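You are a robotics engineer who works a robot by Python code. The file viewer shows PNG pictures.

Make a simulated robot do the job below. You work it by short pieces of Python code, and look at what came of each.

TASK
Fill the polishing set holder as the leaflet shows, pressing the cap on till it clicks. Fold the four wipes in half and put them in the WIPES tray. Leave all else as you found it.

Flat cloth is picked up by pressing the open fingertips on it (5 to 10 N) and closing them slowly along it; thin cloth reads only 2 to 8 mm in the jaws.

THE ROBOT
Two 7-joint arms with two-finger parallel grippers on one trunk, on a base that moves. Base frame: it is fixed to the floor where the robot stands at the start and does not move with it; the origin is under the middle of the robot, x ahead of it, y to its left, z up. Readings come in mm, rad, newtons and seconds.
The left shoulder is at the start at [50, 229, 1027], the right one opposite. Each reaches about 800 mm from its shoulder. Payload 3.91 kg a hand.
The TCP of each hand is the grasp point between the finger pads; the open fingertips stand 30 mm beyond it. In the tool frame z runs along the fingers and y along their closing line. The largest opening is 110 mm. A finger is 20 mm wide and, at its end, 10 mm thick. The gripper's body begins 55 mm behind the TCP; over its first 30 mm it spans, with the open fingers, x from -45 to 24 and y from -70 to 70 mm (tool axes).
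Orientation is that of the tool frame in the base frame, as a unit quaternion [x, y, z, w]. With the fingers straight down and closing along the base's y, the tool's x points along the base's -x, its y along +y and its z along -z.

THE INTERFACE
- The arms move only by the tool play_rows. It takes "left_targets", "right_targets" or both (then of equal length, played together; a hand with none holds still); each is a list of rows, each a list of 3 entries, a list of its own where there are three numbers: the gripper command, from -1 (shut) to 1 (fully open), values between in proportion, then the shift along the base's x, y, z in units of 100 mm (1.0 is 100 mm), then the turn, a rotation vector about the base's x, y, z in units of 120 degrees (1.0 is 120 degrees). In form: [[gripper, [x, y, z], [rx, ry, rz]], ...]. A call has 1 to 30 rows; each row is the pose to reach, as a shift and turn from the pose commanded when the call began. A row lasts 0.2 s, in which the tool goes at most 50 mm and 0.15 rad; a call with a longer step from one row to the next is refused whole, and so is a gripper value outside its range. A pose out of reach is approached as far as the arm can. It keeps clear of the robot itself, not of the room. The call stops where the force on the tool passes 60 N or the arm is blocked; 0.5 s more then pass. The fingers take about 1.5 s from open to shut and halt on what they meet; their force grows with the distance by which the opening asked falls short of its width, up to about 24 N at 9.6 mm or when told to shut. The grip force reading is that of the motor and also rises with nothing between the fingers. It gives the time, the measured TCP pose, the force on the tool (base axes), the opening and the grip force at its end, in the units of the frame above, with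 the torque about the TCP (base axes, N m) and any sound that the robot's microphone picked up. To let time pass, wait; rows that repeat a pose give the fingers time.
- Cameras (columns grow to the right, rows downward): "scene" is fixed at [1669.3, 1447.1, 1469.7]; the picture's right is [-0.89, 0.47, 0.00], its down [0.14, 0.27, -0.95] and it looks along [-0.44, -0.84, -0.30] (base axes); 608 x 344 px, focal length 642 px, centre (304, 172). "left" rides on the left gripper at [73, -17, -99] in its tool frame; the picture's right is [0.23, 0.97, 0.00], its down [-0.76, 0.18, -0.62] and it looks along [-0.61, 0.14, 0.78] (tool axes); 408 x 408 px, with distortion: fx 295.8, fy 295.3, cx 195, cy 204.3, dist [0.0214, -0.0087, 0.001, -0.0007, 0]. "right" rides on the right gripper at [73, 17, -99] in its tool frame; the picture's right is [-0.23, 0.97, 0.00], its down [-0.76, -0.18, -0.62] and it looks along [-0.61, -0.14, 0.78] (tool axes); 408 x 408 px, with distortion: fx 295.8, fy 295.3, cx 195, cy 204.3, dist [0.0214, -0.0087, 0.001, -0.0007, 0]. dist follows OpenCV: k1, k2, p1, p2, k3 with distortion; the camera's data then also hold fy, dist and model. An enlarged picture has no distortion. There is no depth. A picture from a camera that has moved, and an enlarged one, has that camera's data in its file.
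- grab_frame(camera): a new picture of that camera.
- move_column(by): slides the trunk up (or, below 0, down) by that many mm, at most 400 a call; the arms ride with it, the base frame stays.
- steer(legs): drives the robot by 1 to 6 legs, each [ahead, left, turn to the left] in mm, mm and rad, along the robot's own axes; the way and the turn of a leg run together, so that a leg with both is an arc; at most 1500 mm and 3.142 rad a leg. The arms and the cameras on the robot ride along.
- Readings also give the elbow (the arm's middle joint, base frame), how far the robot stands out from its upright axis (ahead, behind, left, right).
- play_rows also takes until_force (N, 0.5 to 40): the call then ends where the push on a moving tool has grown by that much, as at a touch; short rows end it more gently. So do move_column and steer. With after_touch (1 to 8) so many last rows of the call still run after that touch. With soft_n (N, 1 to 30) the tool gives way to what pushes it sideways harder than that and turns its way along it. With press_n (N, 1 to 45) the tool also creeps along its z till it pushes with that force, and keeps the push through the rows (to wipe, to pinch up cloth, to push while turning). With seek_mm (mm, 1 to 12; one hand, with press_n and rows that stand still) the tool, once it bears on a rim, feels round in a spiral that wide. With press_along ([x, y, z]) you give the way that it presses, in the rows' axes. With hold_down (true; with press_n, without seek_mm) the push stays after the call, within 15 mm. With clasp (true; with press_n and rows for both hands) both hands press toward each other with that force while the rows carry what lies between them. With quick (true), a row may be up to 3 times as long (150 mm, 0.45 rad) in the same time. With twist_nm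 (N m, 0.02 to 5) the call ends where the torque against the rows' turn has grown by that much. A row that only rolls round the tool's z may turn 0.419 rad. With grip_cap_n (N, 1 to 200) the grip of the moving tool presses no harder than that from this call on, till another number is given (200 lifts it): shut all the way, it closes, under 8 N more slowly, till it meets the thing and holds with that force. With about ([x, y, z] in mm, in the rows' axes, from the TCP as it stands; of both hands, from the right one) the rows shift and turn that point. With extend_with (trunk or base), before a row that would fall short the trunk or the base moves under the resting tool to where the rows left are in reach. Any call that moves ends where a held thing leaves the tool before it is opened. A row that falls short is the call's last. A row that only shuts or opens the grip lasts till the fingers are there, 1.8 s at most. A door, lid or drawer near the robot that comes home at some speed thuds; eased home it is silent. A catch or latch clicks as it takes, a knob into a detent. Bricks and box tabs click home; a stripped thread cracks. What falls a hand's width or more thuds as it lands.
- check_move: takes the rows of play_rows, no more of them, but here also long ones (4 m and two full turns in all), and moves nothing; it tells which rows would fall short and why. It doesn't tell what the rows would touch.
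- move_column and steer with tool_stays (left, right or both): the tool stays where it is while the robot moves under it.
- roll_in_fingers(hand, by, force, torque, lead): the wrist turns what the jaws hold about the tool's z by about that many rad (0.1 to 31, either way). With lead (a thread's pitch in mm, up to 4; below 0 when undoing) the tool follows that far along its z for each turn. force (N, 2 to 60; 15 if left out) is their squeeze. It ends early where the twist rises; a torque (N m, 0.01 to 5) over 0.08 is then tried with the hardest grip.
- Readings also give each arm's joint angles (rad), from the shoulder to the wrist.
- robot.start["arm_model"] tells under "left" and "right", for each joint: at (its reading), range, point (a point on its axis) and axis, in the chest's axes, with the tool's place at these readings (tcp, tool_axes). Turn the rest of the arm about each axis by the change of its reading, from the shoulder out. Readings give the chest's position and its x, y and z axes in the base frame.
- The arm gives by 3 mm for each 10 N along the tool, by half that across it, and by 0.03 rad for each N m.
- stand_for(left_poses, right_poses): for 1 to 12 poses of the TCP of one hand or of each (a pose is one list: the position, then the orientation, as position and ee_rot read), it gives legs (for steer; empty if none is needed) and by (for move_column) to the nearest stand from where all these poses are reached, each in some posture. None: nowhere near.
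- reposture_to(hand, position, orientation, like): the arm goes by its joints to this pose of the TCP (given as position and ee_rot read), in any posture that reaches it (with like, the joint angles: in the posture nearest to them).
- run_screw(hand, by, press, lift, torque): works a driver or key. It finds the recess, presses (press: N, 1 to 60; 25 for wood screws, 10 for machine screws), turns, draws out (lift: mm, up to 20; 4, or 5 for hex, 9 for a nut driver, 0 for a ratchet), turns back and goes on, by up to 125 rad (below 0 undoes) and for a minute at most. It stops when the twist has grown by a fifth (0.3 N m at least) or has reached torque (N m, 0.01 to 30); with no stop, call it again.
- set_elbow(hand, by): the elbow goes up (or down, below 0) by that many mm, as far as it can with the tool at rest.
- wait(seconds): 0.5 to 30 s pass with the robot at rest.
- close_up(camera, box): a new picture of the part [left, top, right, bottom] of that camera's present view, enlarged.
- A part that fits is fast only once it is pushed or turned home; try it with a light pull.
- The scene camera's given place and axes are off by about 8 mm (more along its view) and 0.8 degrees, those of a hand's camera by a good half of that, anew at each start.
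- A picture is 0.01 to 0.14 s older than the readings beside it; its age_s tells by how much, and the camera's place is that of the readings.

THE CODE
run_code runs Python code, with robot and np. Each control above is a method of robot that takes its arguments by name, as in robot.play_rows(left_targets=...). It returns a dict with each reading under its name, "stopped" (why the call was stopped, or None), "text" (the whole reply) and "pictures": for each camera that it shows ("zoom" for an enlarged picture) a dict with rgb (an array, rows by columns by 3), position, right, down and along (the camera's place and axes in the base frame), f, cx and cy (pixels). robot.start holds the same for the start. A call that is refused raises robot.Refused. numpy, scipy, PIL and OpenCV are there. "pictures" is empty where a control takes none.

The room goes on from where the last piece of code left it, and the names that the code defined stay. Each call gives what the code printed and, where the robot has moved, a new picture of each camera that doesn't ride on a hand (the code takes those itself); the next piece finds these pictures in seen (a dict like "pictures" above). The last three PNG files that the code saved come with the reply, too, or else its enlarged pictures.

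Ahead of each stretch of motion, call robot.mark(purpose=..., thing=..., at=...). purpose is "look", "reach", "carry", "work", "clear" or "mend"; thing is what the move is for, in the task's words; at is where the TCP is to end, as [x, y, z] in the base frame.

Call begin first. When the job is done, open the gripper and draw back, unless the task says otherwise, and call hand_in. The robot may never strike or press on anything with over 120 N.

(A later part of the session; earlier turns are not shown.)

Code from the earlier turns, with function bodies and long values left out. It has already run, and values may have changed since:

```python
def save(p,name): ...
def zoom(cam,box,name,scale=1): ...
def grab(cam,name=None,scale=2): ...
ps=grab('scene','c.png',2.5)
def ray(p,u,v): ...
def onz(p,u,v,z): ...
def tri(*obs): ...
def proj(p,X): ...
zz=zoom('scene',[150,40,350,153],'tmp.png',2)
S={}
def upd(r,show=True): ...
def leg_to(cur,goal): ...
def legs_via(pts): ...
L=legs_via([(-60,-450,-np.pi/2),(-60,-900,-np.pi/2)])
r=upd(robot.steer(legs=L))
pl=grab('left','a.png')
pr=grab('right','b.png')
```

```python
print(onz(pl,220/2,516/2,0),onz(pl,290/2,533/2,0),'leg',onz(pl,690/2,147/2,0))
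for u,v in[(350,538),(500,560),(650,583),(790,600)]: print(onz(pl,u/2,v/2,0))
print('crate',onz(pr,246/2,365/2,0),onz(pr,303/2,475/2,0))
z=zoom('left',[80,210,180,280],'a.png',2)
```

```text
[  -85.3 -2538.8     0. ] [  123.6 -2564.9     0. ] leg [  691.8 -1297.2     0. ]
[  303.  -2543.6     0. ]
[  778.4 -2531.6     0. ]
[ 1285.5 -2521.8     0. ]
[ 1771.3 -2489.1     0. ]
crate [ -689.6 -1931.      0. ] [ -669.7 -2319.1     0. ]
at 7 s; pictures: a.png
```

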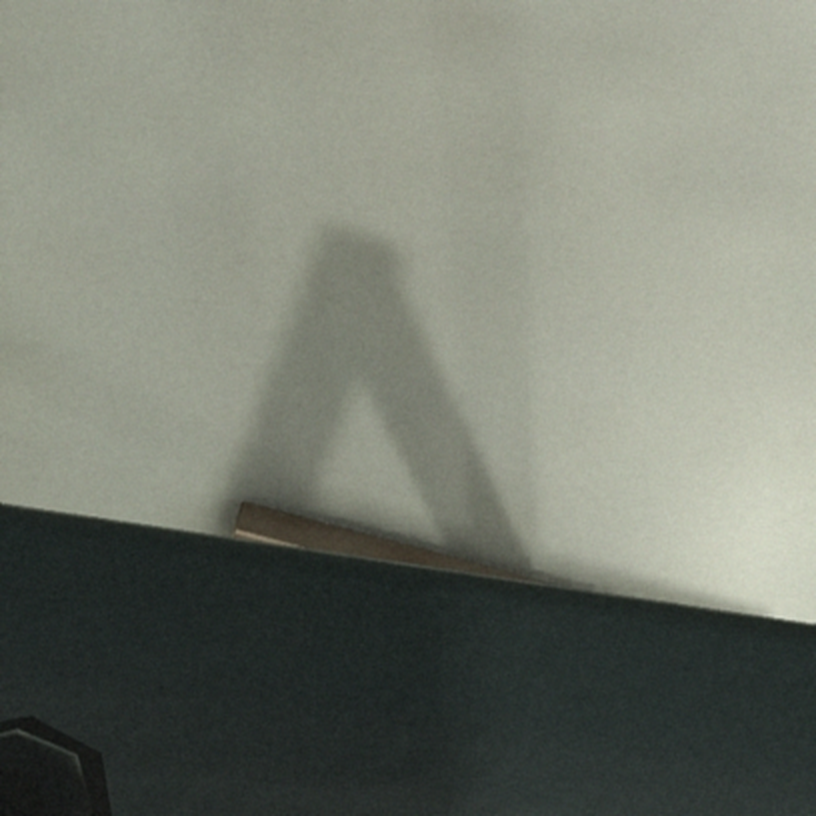

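```python
zt=810.
zp=zoom('scene',[235,180,410,270],'a.png',2)
zh=zoom('scene',[165,135,245,195],'b.png',2)
P=dict(yellow=(127,117,22),white=(183,139,22),brown=(347,210,22),cap=(369,155,24),pinkA=(197,78,22),pinkB=(277,72,22),blueA=(228,122,22),blueB=(291,103,22),greenA=(440,158,22),greenB=(523,175,22),
 purple=(214,172,18),purpleT=(256,194,18),orange=(286,152,18),orangeT=(330,172,18),red=(355,133,18),redT=(398,152,18))
for n,(u,v,h) in P.items(): print(n,onz(zp,u,v,zt+h))
for pose in ([1010,-520,900,1,0,0,0],[1010,-520,900,0,1,0,0],[770,130,830,1,0,0,0],[1300,-1000,840,1,0,0,0],[900,-1000,840,1,0,0,0]):
    print(pose,robot.stand_for(left_poses=[pose])['text'])
z=zoom('scene',[270,0,470,344],'c.png',2)
```

```text
yellow [966.5 -83.5 832. ]
white [948.1 -19.  832. ]
brown [905.7 162.7 832. ]
cap [839.   82.3 834. ]
pinkA [ 874.9 -140.2  832. ]
pinkB [ 807.8 -121.9  832. ]
blueA [899.7 -35.6 832. ]
blueB [833.9 -50.3 832. ]
greenA [791.4 108.7 832. ]
greenB [754.7 166.8 832. ]
purple [953.3  44.5 828. ]
purpleT [945.4  97.3 828. ]
orange [885.1  34.  828. ]
orangeT [875.3  85.5 828. ]
red [816.8  23.8 828. ]
redT [808.   74.5 828. ]
[1010, -520, 900, 1, 0, 0, 0] legs: [[-150.0, 450.0, 0.0]]
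by: 0.0
[1010, -520, 900, 0, 1, 0, 0] legs: [[-150.0, 450.0, 0.0]]
by: 0.0
[770, 130, 830, 1, 0, 0, 0] legs: [[-675.0, 375.0, 0.0]]
by: 0.0
[1300, -1000, 840, 1, 0, 0, 0] legs: [[600.0, 1050.0, 0.0], [0.0, 0.0, 0.262]]
by: -100.0
[900, -1000, 840, 1, 0, 0, 0] legs: [[0.0, 300.0, 0.0]]
by: 0.0
at 7 s; pictures: scene, a.png, b.png, c.png
```

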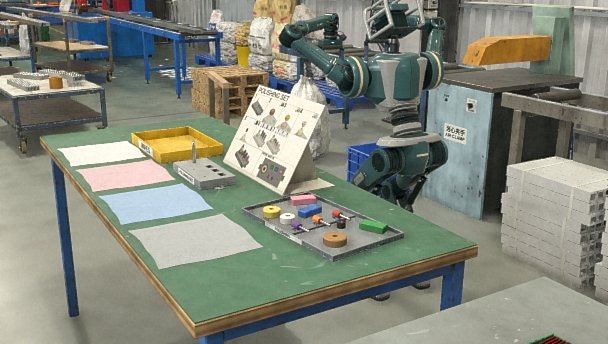

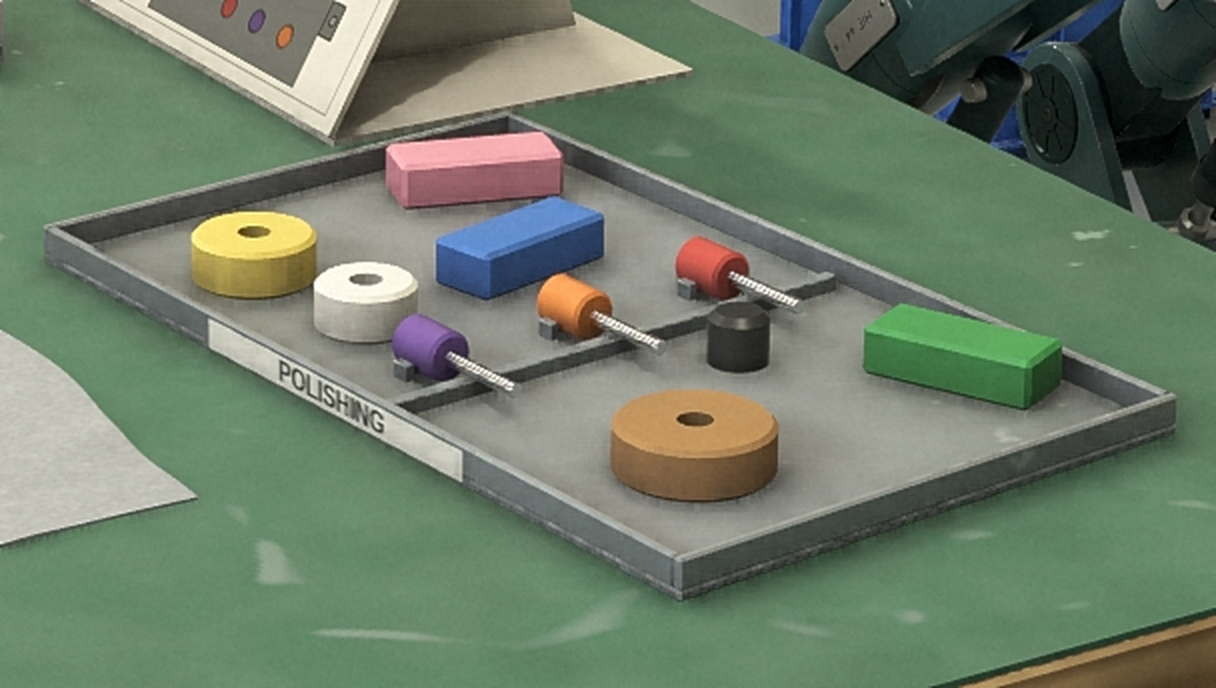

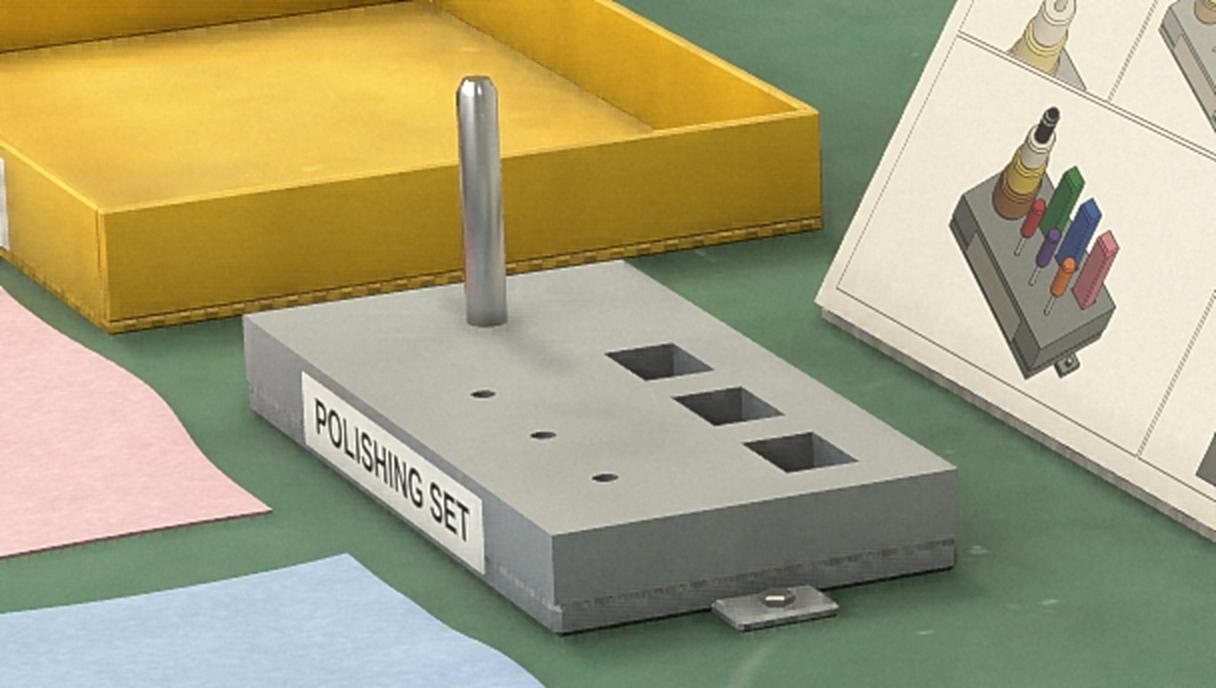

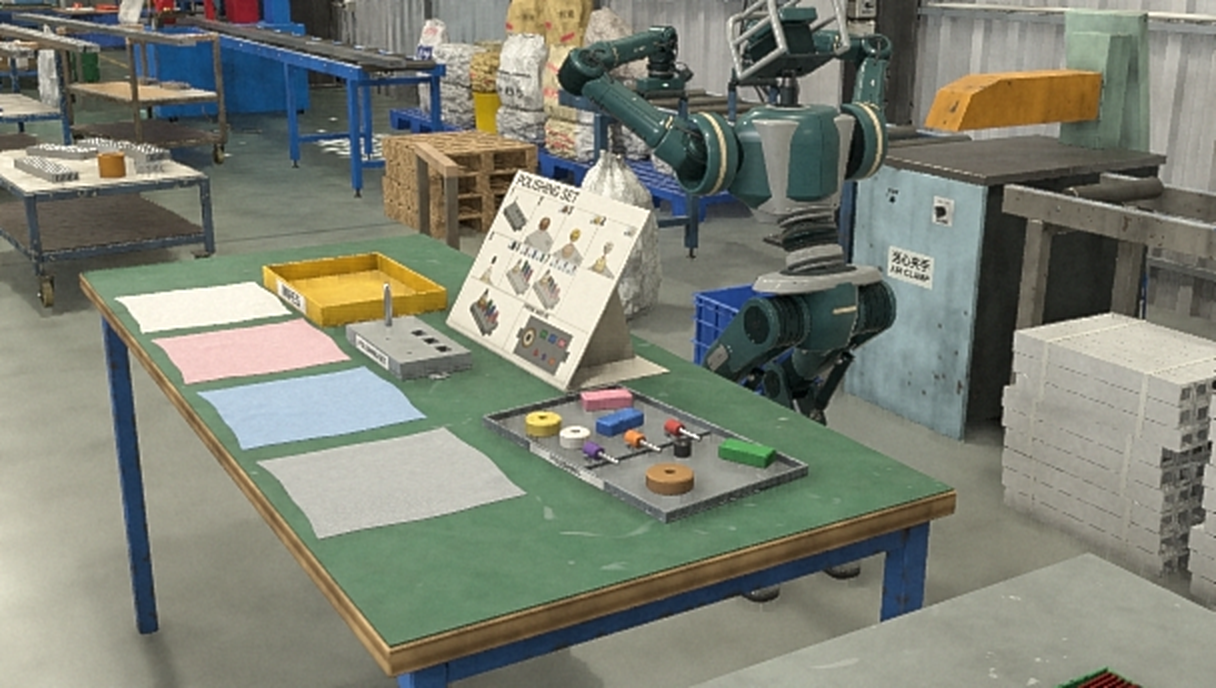

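```python
L=legs_via([(-40,-1400,-np.pi/2),(510,-1950,0),(1050,-1950,0)]); print(L)
robot.mark(purpose='reach',thing='the working side of the table',at=[1362,-1790,1063])
r=upd(robot.steer(legs=L)); print(r['text'][-200:])
pl=grab('left','a.png'); pr=grab('right','b.png')
z=zoom('scene',[0,0,230,130],'c.png',2)
```

```text
[[501.55198653839807, 6.841957414035219, -0.011796326794896617], [863.9379797371931, 4.7958191847618694e-14, 1.5707963267948966], [540.0, 0.0, 0.0]]
t 16.4 stopped None base [1065.0, -1964.0, -0.001]
  left [1379.2, -1802.8, 1062.3] [0.002, 1.0, -0.004, -0.003] F [0.5, -0.1, 0.1] w 110.0 gf 0.1
  right [1452.8, -2119.8, 1077.5] [-0.001, 1.0, 0.004, 0.002] F [0.6, 0.0, -0.2] w 110.0 gf 0.1
65.0, -1964.0, -0.001]
stands out: [430.0, 300.0, 500.0, 470.0]
chest position: [1066.7, -1963.5, 1026.6]
chest axes: [[1.0, -0.0002, -0.0016], [0.0002, 1.0, 0.0], [0.0016, 0.0, 1.0]]
cut short: leg 2
at 16 s; pictures: scene, a.png, b.png, c.png
```

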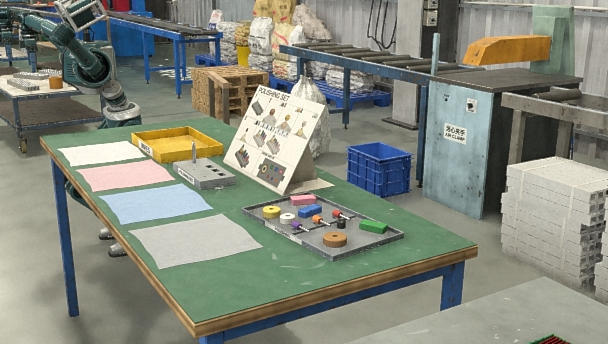

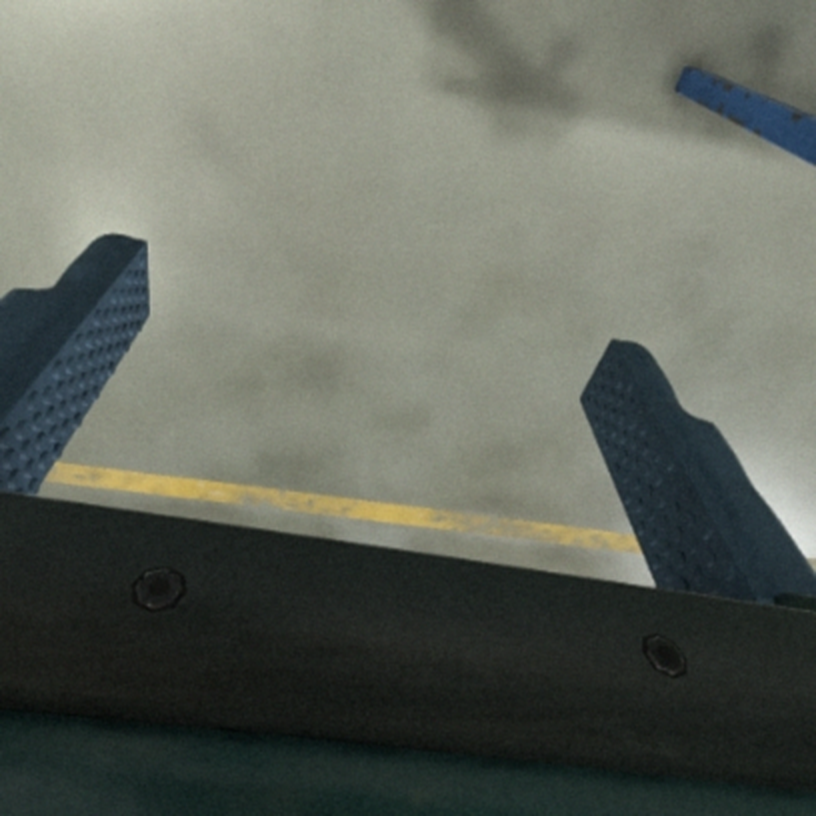

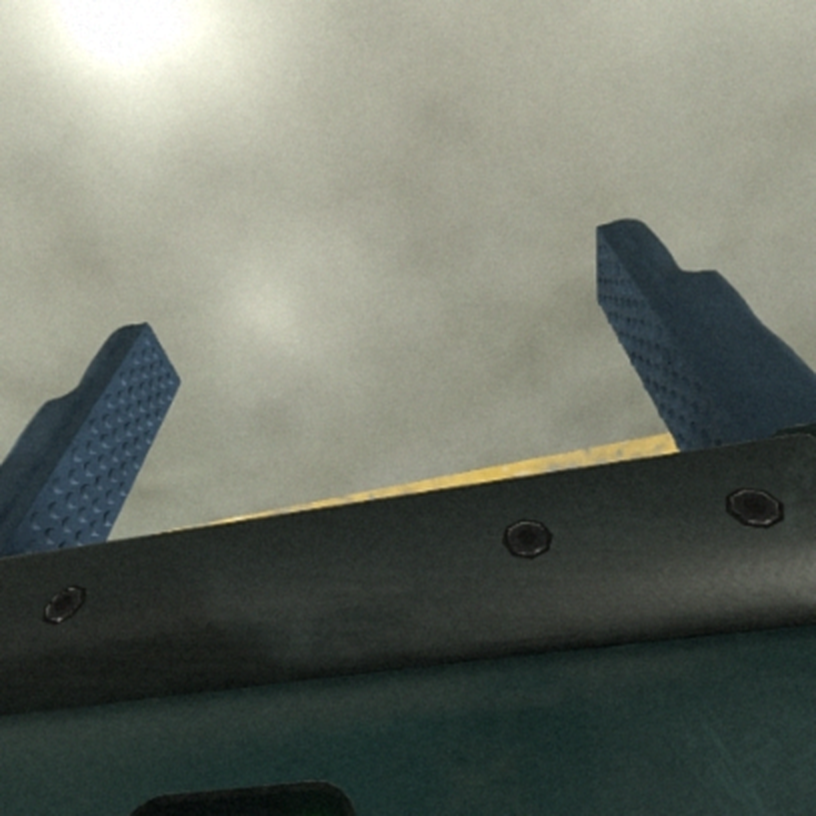

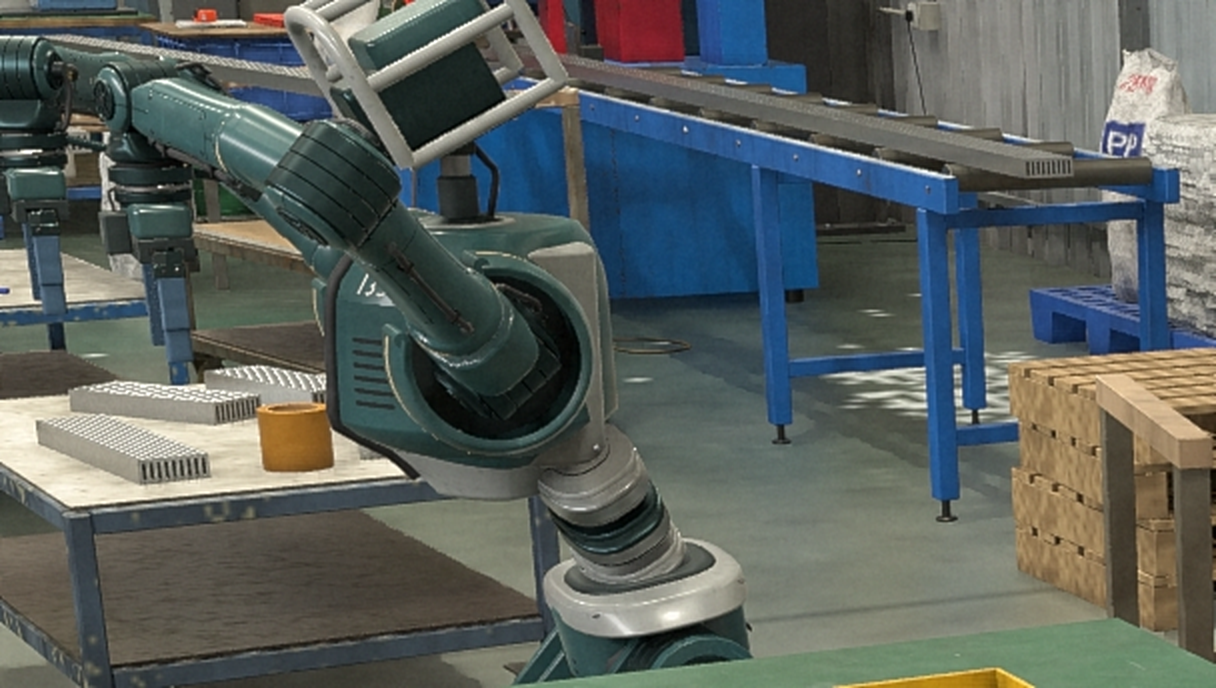

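```python
def ony(p,u,v,y):
    o,d=ray(p,u,v); return o+d*(y-o[1])/d[1]
b=np.array([1065,-1964,0])
for n,(u,v,dy) in dict(cableTop=(325,280,0),cableLow=(333,425,0),chestLow=(415,478,0),chestBottom=(490,497,30),shoulderC=(490,355,229),shoulderLow=(490,465,229),plateFront=(545,595,0),plateBack=(745,590,0),thigh=(545,640,100),thigh2=(515,680,100),
  fingerL=(180,385,160-55),fingerR=(55,312,-156+55),headFront=(285,15,0)).items():
    print(n,ony(z,u/2,v/2,-1964+dy)-b)
print(onz(pl,400/2,513/2,0))
z2=zoom('scene',[30,130,200,280],'a.png',2)
z3=zoom('scene',[0,0,100,80],'b.png',2)
```

```text
cableTop [ 171.3    0.  1077.4]
cableLow [178.8   0.  941.3]
chestLow [109.6   0.  884.7]
chestBottom [ 46.7  30.  865.6]
shoulderC [  67.2  229.  1029.3]
shoulderLow [ 76.7 229.  930.3]
plateFront [ -1.4   0.  758.5]
plateBack [-198.8    0.   743.9]
thigh [ 20.4 100.  735.5]
thigh2 [ 51.9 100.  699.5]
fingerL [ 318.   105.  1003.3]
fingerR [ 400.7 -101.  1049.8]
headFront [ 180.2    0.  1318.7]
[ 2563.7 -1507.8     0. ]
at 16 s; pictures: a.png, b.png
```

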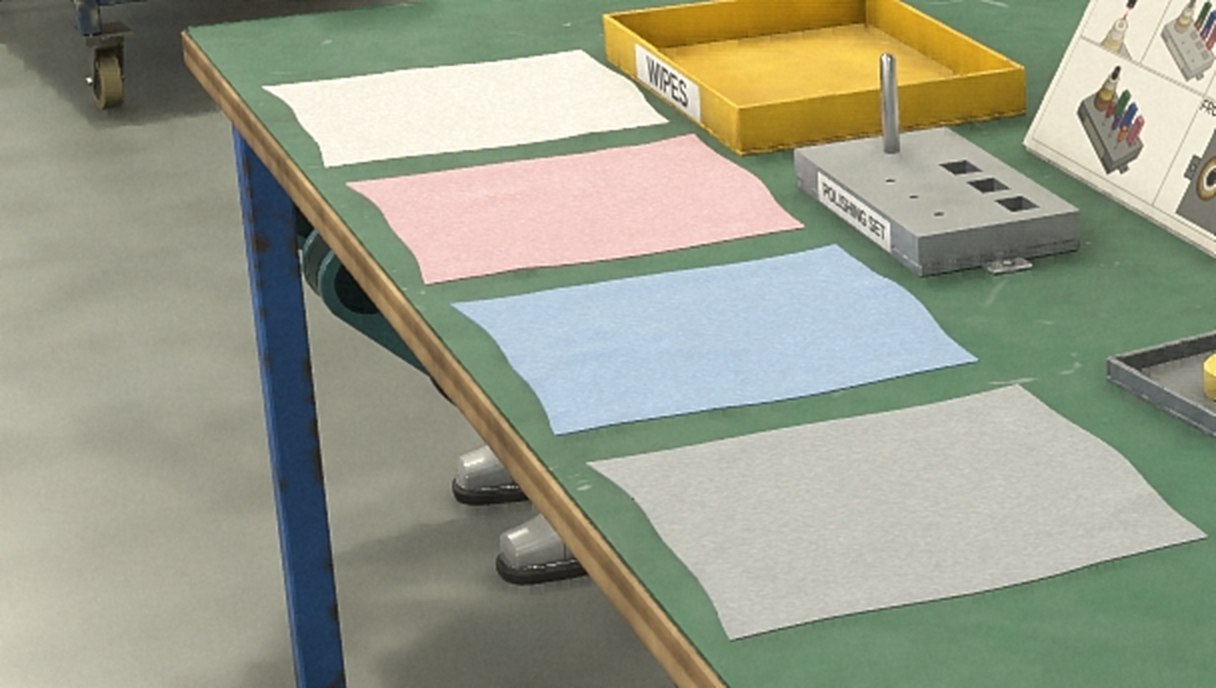

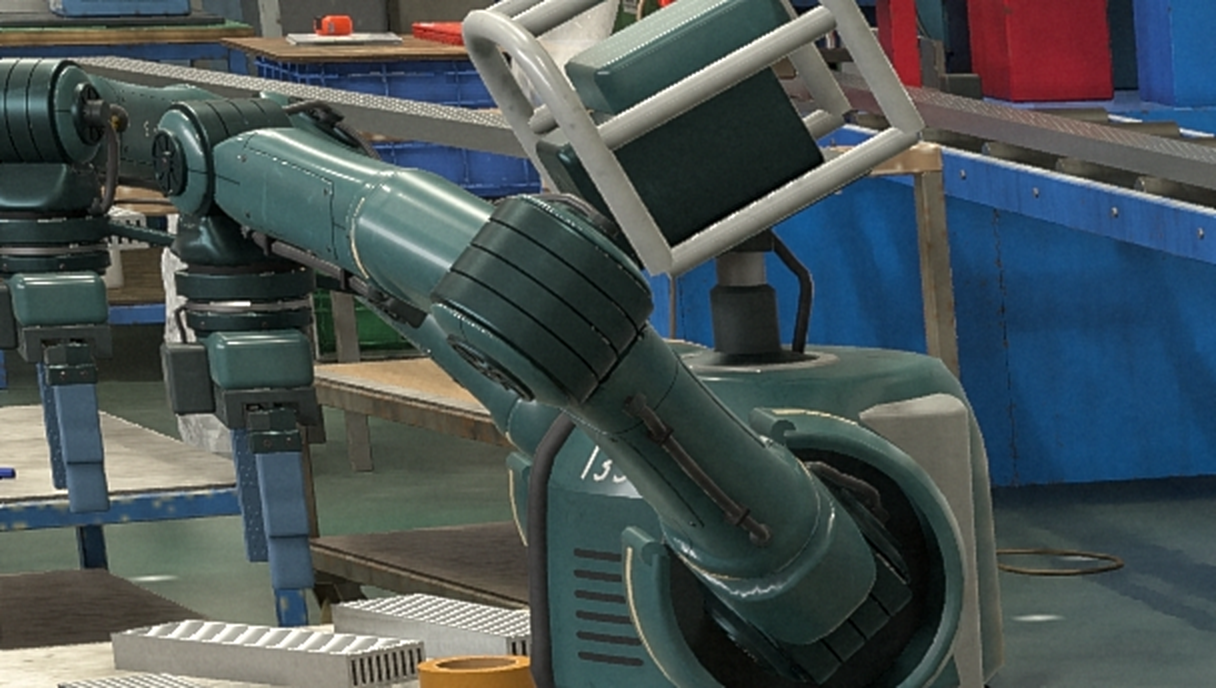

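```python
from scipy.spatial.transform import Rotation as Rot, Slerp
from scipy.optimize import least_squares
AM=robot.start['arm_model']
def fk(hand,q):
    m=AM[hand]; R=np.eye(3); t=np.zeros(3); pts=[]
    for i in range(7):
        p=np.array(m['point'][i]); a=np.array(m['axis'][i]); a=a/np.linalg.norm(a)
        pts.append(R@p+t)
        Ri=Rot.from_rotvec(a*(q[i]-m['at'][i])).as_matrix()
        t=R@(p-Ri@p)+t; R=R@Ri
    return R@np.array(m['tcp'])+t, R@np.array(m['tool_axes']).T, pts
def Rz(a): return Rot.from_rotvec([0,0,a]).as_matrix()
def ik(hand,pos,Rt,base,zc=1026.5,q0=None,w=0.5):
    m=AM[hand]; Rb=Rz(base[2]); p=Rb.T@(np.array(pos)-[base[0],base[1],zc]); Rl=Rb.T@Rt
    lo=np.array(m['range'])[:,0]+0.05; hi=np.array(m['range'])[:,1]-0.05
    q0=np.clip(np.array(m['at'] if q0 is None else q0),lo+1e-3,hi-1e-3)
    def f(q):
        a,R,_=fk(hand,q); return np.r_[a-p,200*Rot.from_matrix(R@Rl.T).as_rotvec(),w*(q-q0)]
    s=least_squares(f,q0,bounds=(lo,hi)); r=f(s.x)
    pts=[Rb@x+[base[0],base[1],zc] for x in fk(hand,s.x)[2]]
    return s.x,np.linalg.norm(r[:3]),np.linalg.norm(r[3:6])/200,pts
def toolR(az,tilt,cam='back'):
    # fingers lean by tilt (deg) from straight down toward azimuth az (deg); closing line level; camera side 'back' (toward the wrist's side) or 'front'
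    a=np.radians(az); t=np.radians(tilt); f=np.array([np.cos(a),np.sin(a),0]); u=np.array([0,0,1.])
    z=f*np.sin(t)-u*np.cos(t); x=f*np.cos(t)+u*np.sin(t)
    if cam=='back': x=-x
    return np.stack([x,np.cross(z,x),z],1)
for q4 in (0.035,0.2,0.4,0.6,0.8,1.0):
    q=np.array(AM['right']['at']); q[3]=q4; _,_,pts=fk('right',q); print(q4,np.linalg.norm(pts[5]-pts[1]))
zh=zoom('scene',[160,137,261,194],'b.png',2)
```

```text
0.035 610.6782944188874
0.2 611.0117949420854
0.4 605.8471655130743
0.6 594.6308088954474
0.8 577.4748937951547
1.0 554.5510025761747
at 16 s; pictures: b.png
```

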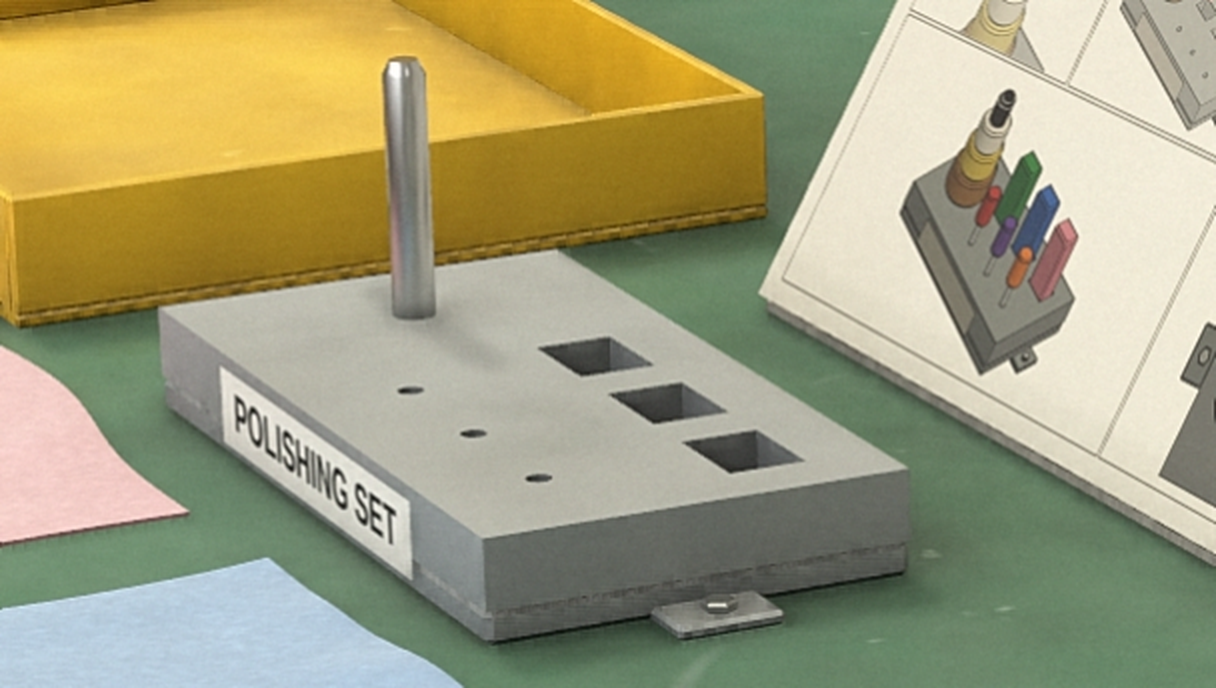

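```python
def height_at(p,u,v,xy):
    o,d=ray(p,u,v); t=((xy[0]-o[0])*d[0]+(xy[1]-o[1])*d[1])/(d[0]**2+d[1]**2); return (o+d*t)[2]
A0=onz(zh,491/2,643/2,zt); print(A0,height_at(zh,484/2,538/2,A0))
B0=onz(zh,906/2,573/2,zt); print(B0,height_at(zh,908/2,466/2,B0))
htop=zt+30
HP=dict(cFR=(484,538),cBR=(908,466),cBL=(557,250),cFL=(159,308),sp=(414,314),r1=(410.5,390),r2=(473,433.5),r3=(538.5,478),
 s1a=(539,348),s1b=(609,337),s1c=(653,364),s1d=(582,376),s2a=(610,394),s2b=(681,383),s2c=(727,411),s2d=(654,423),s3a=(684,442),s3b=(756,430),s3c=(805,459),s3d=(730,473))
HW={n:onz(zh,u/2,v/2,htop) for n,(u,v) in HP.items()}
for n in HW: print(n,HW[n])
print('spindle top',height_at(zh,404/2,60/2,HW['sp'])-htop,'dia',np.linalg.norm(onz(zh,392/2,314/2,htop)-onz(zh,436/2,314/2,htop)),'hole',np.linalg.norm(onz(zh,397/2,390/2,htop)-onz(zh,424/2,390/2,htop)))
base=(1545,-365,np.radians(213))
tests=dict(spindle=([1015,-590,870],toolR(215,0)),spindleHi=([1015,-590,1000],toolR(215,0)),brown=([906,163,845],toolR(180,0)),brown15=([915,160,845],toolR(150,15)),cap=([845,80,845],toolR(150,15)),
  green=([790,110,840],toolR(122,45,'front')),pink=([870,-140,840],toolR(165,45,'front')),blue=([895,-36,840],toolR(192,45,'front')),red=([817,5,840],toolR(100,45,'front')),purple=([953,25,840],toolR(100,45,'front')),
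  ins=([975,-500,900],toolR(-87,45,'back')),insF=([975,-500,900],toolR(183,45,'back')),insB=([975,-500,900],toolR(3,45,'back')),insR=([975,-500,900],toolR(93,45,'back')))
np.set_printoptions(precision=2)
for n,(p,R) in tests.items():
    q,e1,e2,pts=ik('right',p,R,base); print(n,q,round(e1,1),round(e2,2),'elbow',pts[3].round(),'wrist',pts[5].round())
np.set_printoptions(precision=1)
```

```text
[1068.6 -390.9  810. ] 838.878236296971
[ 951.3 -394.   810. ] 840.0601731687714
cFR [1070.1 -387.8  840. ]
cBR [ 949.8 -393.6  840. ]
cBL [ 963.  -634.3  840. ]
cFL [1083.4 -630.6  840. ]
sp [1021. -591.  840.]
r1 [1045.3 -521.3  840. ]
r2 [1043.1 -475.2  840. ]
r3 [1040.6 -429.6  840. ]
s1a [1000.7 -542.8  840. ]
s1b [ 979.6 -543.7  840. ]
s1c [ 977.7 -513.4  840. ]
s1d [ 999.1 -511.8  840. ]
s2a [ 998.  -492.2  840. ]
s2b [ 977.1 -492.8  840. ]
s2c [ 975.1 -462.5  840. ]
s2d [ 996.5 -461.4  840. ]
s3a [ 995.3 -441.5  840. ]
s3b [ 974.2 -442.6  840. ]
s3c [ 971.9 -412.2  840. ]
s3d [ 994. -410.  840.]
spindle top 74.5667718722143 dia 12.512034839794909 hole 7.4344345863406325
spindle [ 1.87  0.27 -2.    1.15 -1.16  1.39 -2.4 ] 0.0 0.0 elbow [1097. -305. 1107.] wrist [1015. -590. 1060.]
spindleHi [ 2.04  0.22 -1.92  0.98 -1.06  1.64 -2.48] 0.0 0.0 elbow [1120. -310. 1160.] wrist [1015. -590. 1190.]
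brown [ 0.98  1.76 -1.15  1.14 -1.57  1.38 -2.95] 31.9 0.27 elbow [1235.   74. 1056.] wrist [ 937.  104. 1029.]
brown15 [ 2.    1.81 -1.82  1.12 -1.84  1.44 -2.73] 0.0 0.0 elbow [1252.   82.  999.] wrist [ 958.  135. 1029.]
cap [ 2.12  1.55 -2.13  1.01 -1.7   1.34 -2.57] 0.0 0.0 elbow [1188.   45. 1030.] wrist [ 888.   55. 1029.]
green [ 1.1   1.15 -2.52  0.08 -2.81 -0.54 -2.95] 107.0 0.66 elbow [1130.  -30.  950.] wrist [888. 138. 888.]
pink [ 1.69  0.97 -2.52  1.88 -2.81  1.65 -2.95] 118.0 1.08 elbow [1087.  -93. 1033.] wrist [1066. -294.  810.]
blue [ 1.52  0.99 -2.52  1.83 -2.81  1.83 -2.95] 165.7 1.45 elbow [1091.  -85. 1000.] wrist [1085. -259.  755.]
red [ 1.77  1.17 -2.52  1.48 -2.51  1.45 -2.95] 91.2 0.92 elbow [1114.  -37. 1037.] wrist [ 940. -179.  837.]
purple [ 1.85  1.31 -2.52  1.91 -2.32  1.91 -2.95] 109.1 0.74 elbow [1139.   -2. 1036.] wrist [1036. -214.  850.]
ins [ 2.26  0.83 -2.52  1.93 -1.58  0.23 -2.95] 22.8 0.27 elbow [1109. -112. 1153.] wrist [1037. -370. 1015.]
insF [ 2.02  0.56 -2.1   1.86 -2.07  1.38 -1.25] 0.0 0.0 elbow [1087. -210. 1135.] wrist [1109. -493. 1034.]
insB [ 1.66  0.26 -2.52  0.4  -2.81 -1.96 -2.34] 32.0 0.56 elbow [1087. -307. 1036.] wrist [ 830. -453.  982.]
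insR [ 1.86 -0.05 -2.49  0.69 -1.07  1.96 -0.62] 0.0 0.0 elbow [1142. -388. 1099.] wrist [ 982. -634. 1034.]
at 16 s; pictures: none, as the robot has not moved
```

```python
def ikm(hand,p,R,base,zc=1026.5,q7s=(-2.2,-0.7,0.8,2.2)):
    out=[]
    for q7 in q7s:
        q0=np.array(AM[hand]['at']); q0[6]=q7; q0[3]=1.2
        q,e1,e2,pts=ik(hand,p,R,base,zc,q0); out.append((e1+200*e2+0.5*np.linalg.norm((q-q0)[:6]),q,e1,e2,pts))
    return min(out,key=lambda o:o[0])[1:]
tests=dict(spindle15=([1021,-591,870],toolR(215,10)),spindleHi=([1021,-591,1000],toolR(215,10)),brown=([912,160,845],toolR(160,10)),cap=([845,80,845],toolR(160,10)),
  green=([795,100,842],toolR(122,45,'front')),pink=([880,-142,842],toolR(165,45,'front')),blue=([905,-34,842],toolR(192,45,'front')),red=([820,5,845],toolR(100,45,'front')),red0=([817,24,850],toolR(100,0,'front')),purple=([956,25,845],toolR(100,45,'front')),
  s1=([1005,-528,886],toolR(183,45)),s3=([1000,-428,886],toolR(183,45)),r1=([1061,-521,886],toolR(183,45)),r3=([1057,-430,886],toolR(183,45)))
np.set_printoptions(precision=2)
for base in [(1540,-330,np.radians(213)),(1535,-320,np.radians(205))]:
  print(base)
  for n,(p,R) in tests.items():
    q,e1,e2,pts=ikm('right',p,R,base); print(' ',n,q,round(e1,1),round(e2,2),'elbow',pts[3].round(),'reach',np.linalg.norm(pts[5]-pts[1]).round())
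np.set_printoptions(precision=1)
```

```text
(1540, -330, np.float64(3.717551306747922))
  spindle15 [ 1.9   0.22 -2.03  1.23 -1.27  1.23 -2.26] 0.0 0.0 elbow [1100. -282. 1117.] reach 522.0
  spindleHi [ 2.08  0.18 -1.94  1.07 -1.13  1.47 -2.37] 0.0 0.0 elbow [1123. -282. 1170.] reach 545.0
  brown [ 2.03  1.79 -1.85  1.16 -1.78  1.52 -2.84] 0.0 0.0 elbow [1240.  114. 1001.] reach 533.0
  cap [ 2.12  1.52 -2.15  1.04 -1.61  1.4  -2.7 ] 0.0 0.0 elbow [1177.   75. 1035.] reach 550.0
  green [ 2.13  1.37 -2.46  1.16 -2.16  1.19  1.58] 0.0 0.0 elbow [1150.   50. 1052.] reach 532.0
  pink [ 2.07  1.49 -2.26  1.98 -2.42  1.26  1.53] 0.0 0.0 elbow [1171.   70. 1035.] reach 367.0
  blue [ 2.07  2.03 -2.04  1.95 -2.07  0.9   0.42] 0.0 0.0 elbow [1304.  130.  961.] reach 376.0
  red [ 2.04  1.09 -2.52  1.15 -1.89  1.5   2.03] 0.0 0.0 elbow [1105.  -19. 1081.] reach 533.0
  red0 [ 1.96  1.2  -2.27  0.69 -1.22  1.47  1.4 ] 0.0 0.0 elbow [1116.    5. 1063.] reach 588.0
  purple [ 1.99  1.63 -2.12  1.84 -2.28  1.9   2.13] 0.0 0.0 elbow [1201.   93. 1017.] reach 401.0
  s1 [ 2.09  0.25 -2.24  1.73 -1.91  1.27 -1.1 ] 0.0 0.0 elbow [1112. -260. 1166.] reach 426.0
  s3 [ 2.16  0.57 -2.29  2.05 -2.06  1.32 -1.08] 0.0 0.0 elbow [1095. -160. 1165.] reach 350.0
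  r1 [ 2.12  0.22 -2.2   1.88 -1.89  1.37 -0.96] 0.0 0.0 elbow [1121. -268. 1176.] reach 392.0
  r3 [ 2.17  0.5  -2.24  2.19 -2.02  1.42 -0.92] 0.0 0.0 elbow [1100. -181. 1174.] reach 316.0
(1535, -320, np.float64(3.5779249665883754))
  spindle15 [ 1.85 -0.04 -2.    0.97 -1.21  1.26 -2.39] 0.0 0.0 elbow [1134. -288. 1103.] reach 559.0
  spindleHi [ 2.02 -0.09 -1.92  0.77 -1.09  1.5  -2.51] 0.0 0.0 elbow [1160. -295. 1154.] reach 581.0
  brown [ 2.12  1.57 -2.1   1.17 -1.64  1.43 -2.75] 0.0 0.0 elbow [1243.  139. 1027.] reach 531.0
  cap [ 2.02  1.25 -2.24  1.   -1.41  1.29 -2.66] 0.0 0.0 elbow [1175.   84. 1064.] reach 555.0
  green [ 2.    1.07 -2.52  1.09 -1.96  1.11  1.65] 0.0 0.0 elbow [1143.   44. 1079.] reach 542.0
  pink [ 2.12  1.13 -2.42  1.89 -2.32  1.14  1.71] 0.0 0.0 elbow [1158.   60. 1089.] reach 389.0
  blue [ 2.08  1.75 -2.17  1.92 -2.11  0.81  0.61] 0.0 0.0 elbow [1288.  157.  998.] reach 382.0
  red [ 1.92  0.8  -2.52  1.02 -1.73  1.44  2.02] 0.0 0.0 elbow [1106.  -31. 1089.] reach 552.0
  red0 [ 1.82  0.94 -2.21  0.56 -1.12  1.47  1.39] 0.0 0.0 elbow [1116.    3. 1063.] reach 597.0
  purple [ 2.22  1.26 -2.51  1.77 -2.04  1.74  2.29] 0.0 0.0 elbow [1184.   90. 1078.] reach 417.0
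  s1 [ 2.06  0.04 -2.2   1.55 -1.85  1.21 -1.18] 0.0 0.0 elbow [1141. -255. 1161.] reach 463.0
  s3 [ 2.11  0.35 -2.23  1.9  -2.01  1.25 -1.12] 0.0 0.0 elbow [1118. -160. 1169.] reach 387.0
  r1 [ 2.1   0.02 -2.16  1.72 -1.84  1.3  -1.03] 0.0 0.0 elbow [1150. -259. 1174.] reach 429.0
  r3 [ 2.14  0.3  -2.18  2.04 -1.98  1.35 -0.97] 0.0 0.0 elbow [1125. -176. 1179.] reach 353.0
at 16 s; pictures: none, as the robot has not moved
```

```python
print('leg by left cam',onz(pl,688/2,80/2,0))
L=legs_via([(1300,-1964,0),(1860,-1404,np.pi/2),(1860,-1250,np.pi/2)]); print(L)
robot.mark(purpose='reach',thing='the working side of the table',at=[1700,-938,1063])
r=upd(robot.steer(legs=L)); print(r['text'][-100:])
pl=grab('left','a.png'); pr=grab('right','b.png')
```

```text
leg by left cam [ 1374.3 -1285.3     0. ]
[[234.99998041666635, 0.1175000000018404, 0.001], [879.645943005142, 4.883015897212085e-14, 1.5707963267948966], [154.0, 9.429780353434619e-15, 0.0]]
t 23.6 stopped None base [1859.2, -1256.0, 1.573]
  left [1697.6, -942.9, 1062.8] [0.708, -0.706, 0.004, -0.002] F [-0.1, 0.1, 0.0] w 110.0 gf 0.0
  right [2014.1, -867.8, 1077.8] [0.71, -0.705, -0.005, 0.0] F [0.0, 0.1, -0.2] w 110.0 gf 0.1
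.3]
chest axes: [[-0.0046, 1.0, -0.0002], [-1.0, -0.0046, 0.0], [0.0, 0.0002, 1.0]]
cut short: leg 2
at 24 s; pictures: scene, a.png, b.png
```

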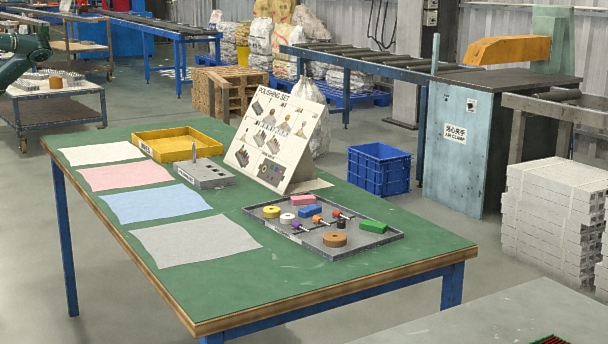

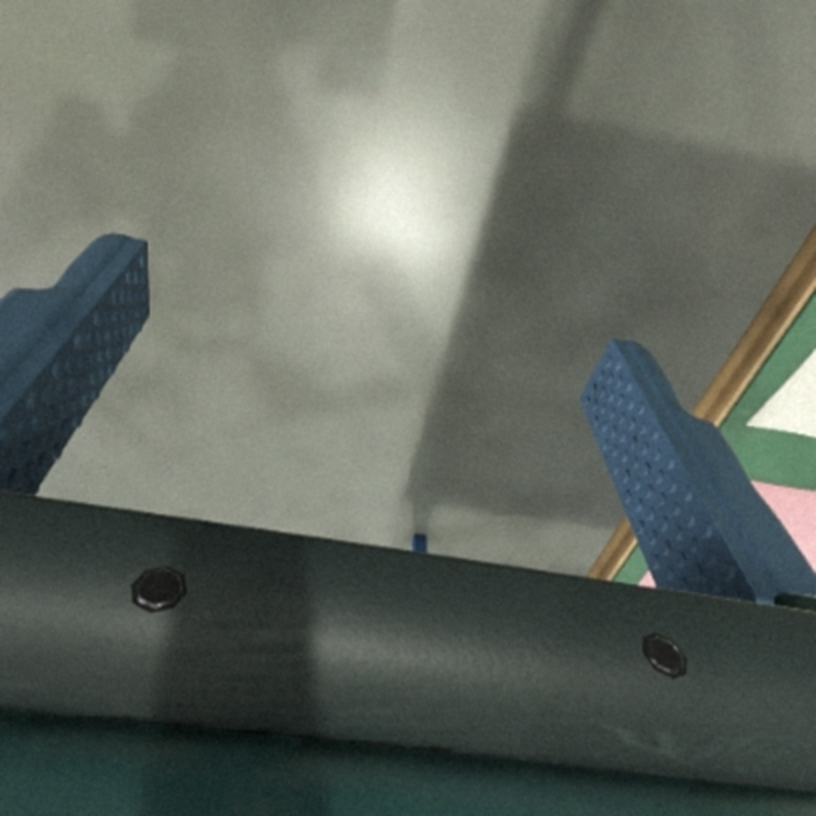

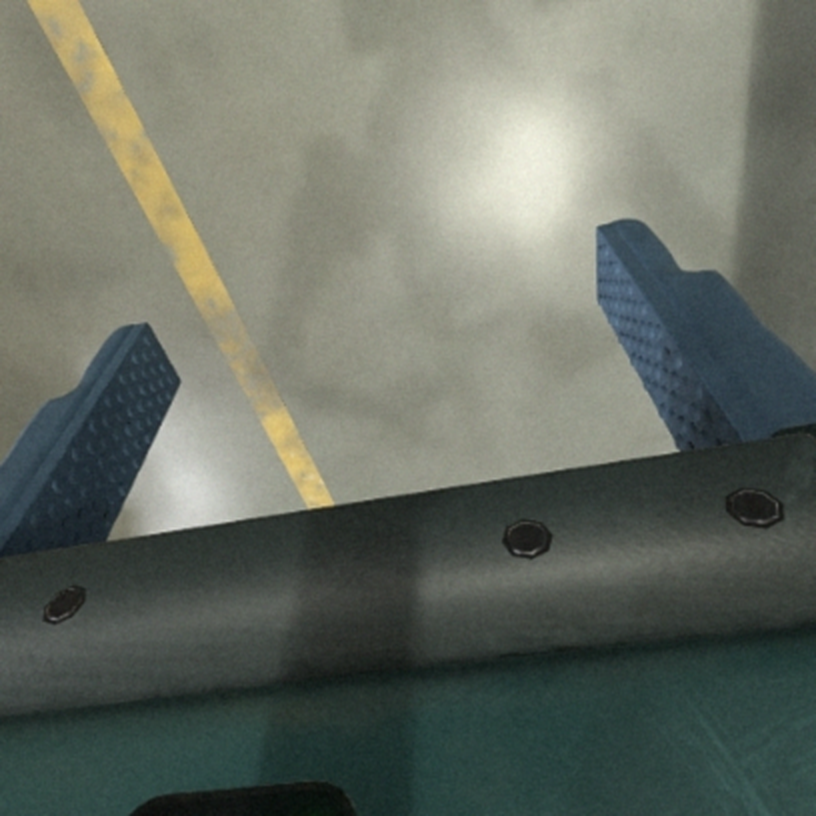

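```python
print(tri((pl,747/2,426/2),(ps,178/2.5,416/2.5)))
print(onz(pl,747/2,426/2,zt),onz(pl,816/2,267/2,zt),onz(pl,612/2,581/2,zt),onz(pl,420/2,536/2,0))
L=legs_via([(1860,-800,np.pi/2),(1680,-380,np.radians(185))]); print(L)
robot.mark(purpose='reach',thing='the working side of the table',at=[1283,-258,1078])
r=upd(robot.steer(legs=L)); print(r['text'][-100:])
pl1=grab('left','a.png'); pr1=grab('right','b.png')
z=zoom('scene',[0,100,200,344],'c.png',2)
```

```text
(array([1393.9, -802.2,  823.5]), [0.409727565245982, 0.4097275652459182])
[1381.7 -793.8  810. ] [1417.1 -919.7  810. ] [1392.3 -588.3  810. ] [1310.3  331.     0. ]
[[455.9989339960304, -1.3024371670208983, -0.002203673205103396], [468.2859217496349, -211.4530697568174, 1.658062789394613]]
t 30.4 stopped None base [1673.0, -380.4, -3.045]
  left [1376.4, -572.4, 1062.9] [0.999, 0.045, 0.001, -0.004] F [0.1, -0.1, 0.1] w 110.0 gf 0.0
  right [1274.1, -263.4, 1077.9] [0.999, 0.046, -0.003, 0.004] F [-0.2, -0.1, -0.6] w 110.0 gf 0.0
t axes: [[-0.9958, -0.0912, 0.0002], [0.0912, -0.9958, 0.0], [0.0002, 0.0001, 1.0]]
cut short: leg 2
at 30 s; pictures: scene, a.png, b.png, c.png
```

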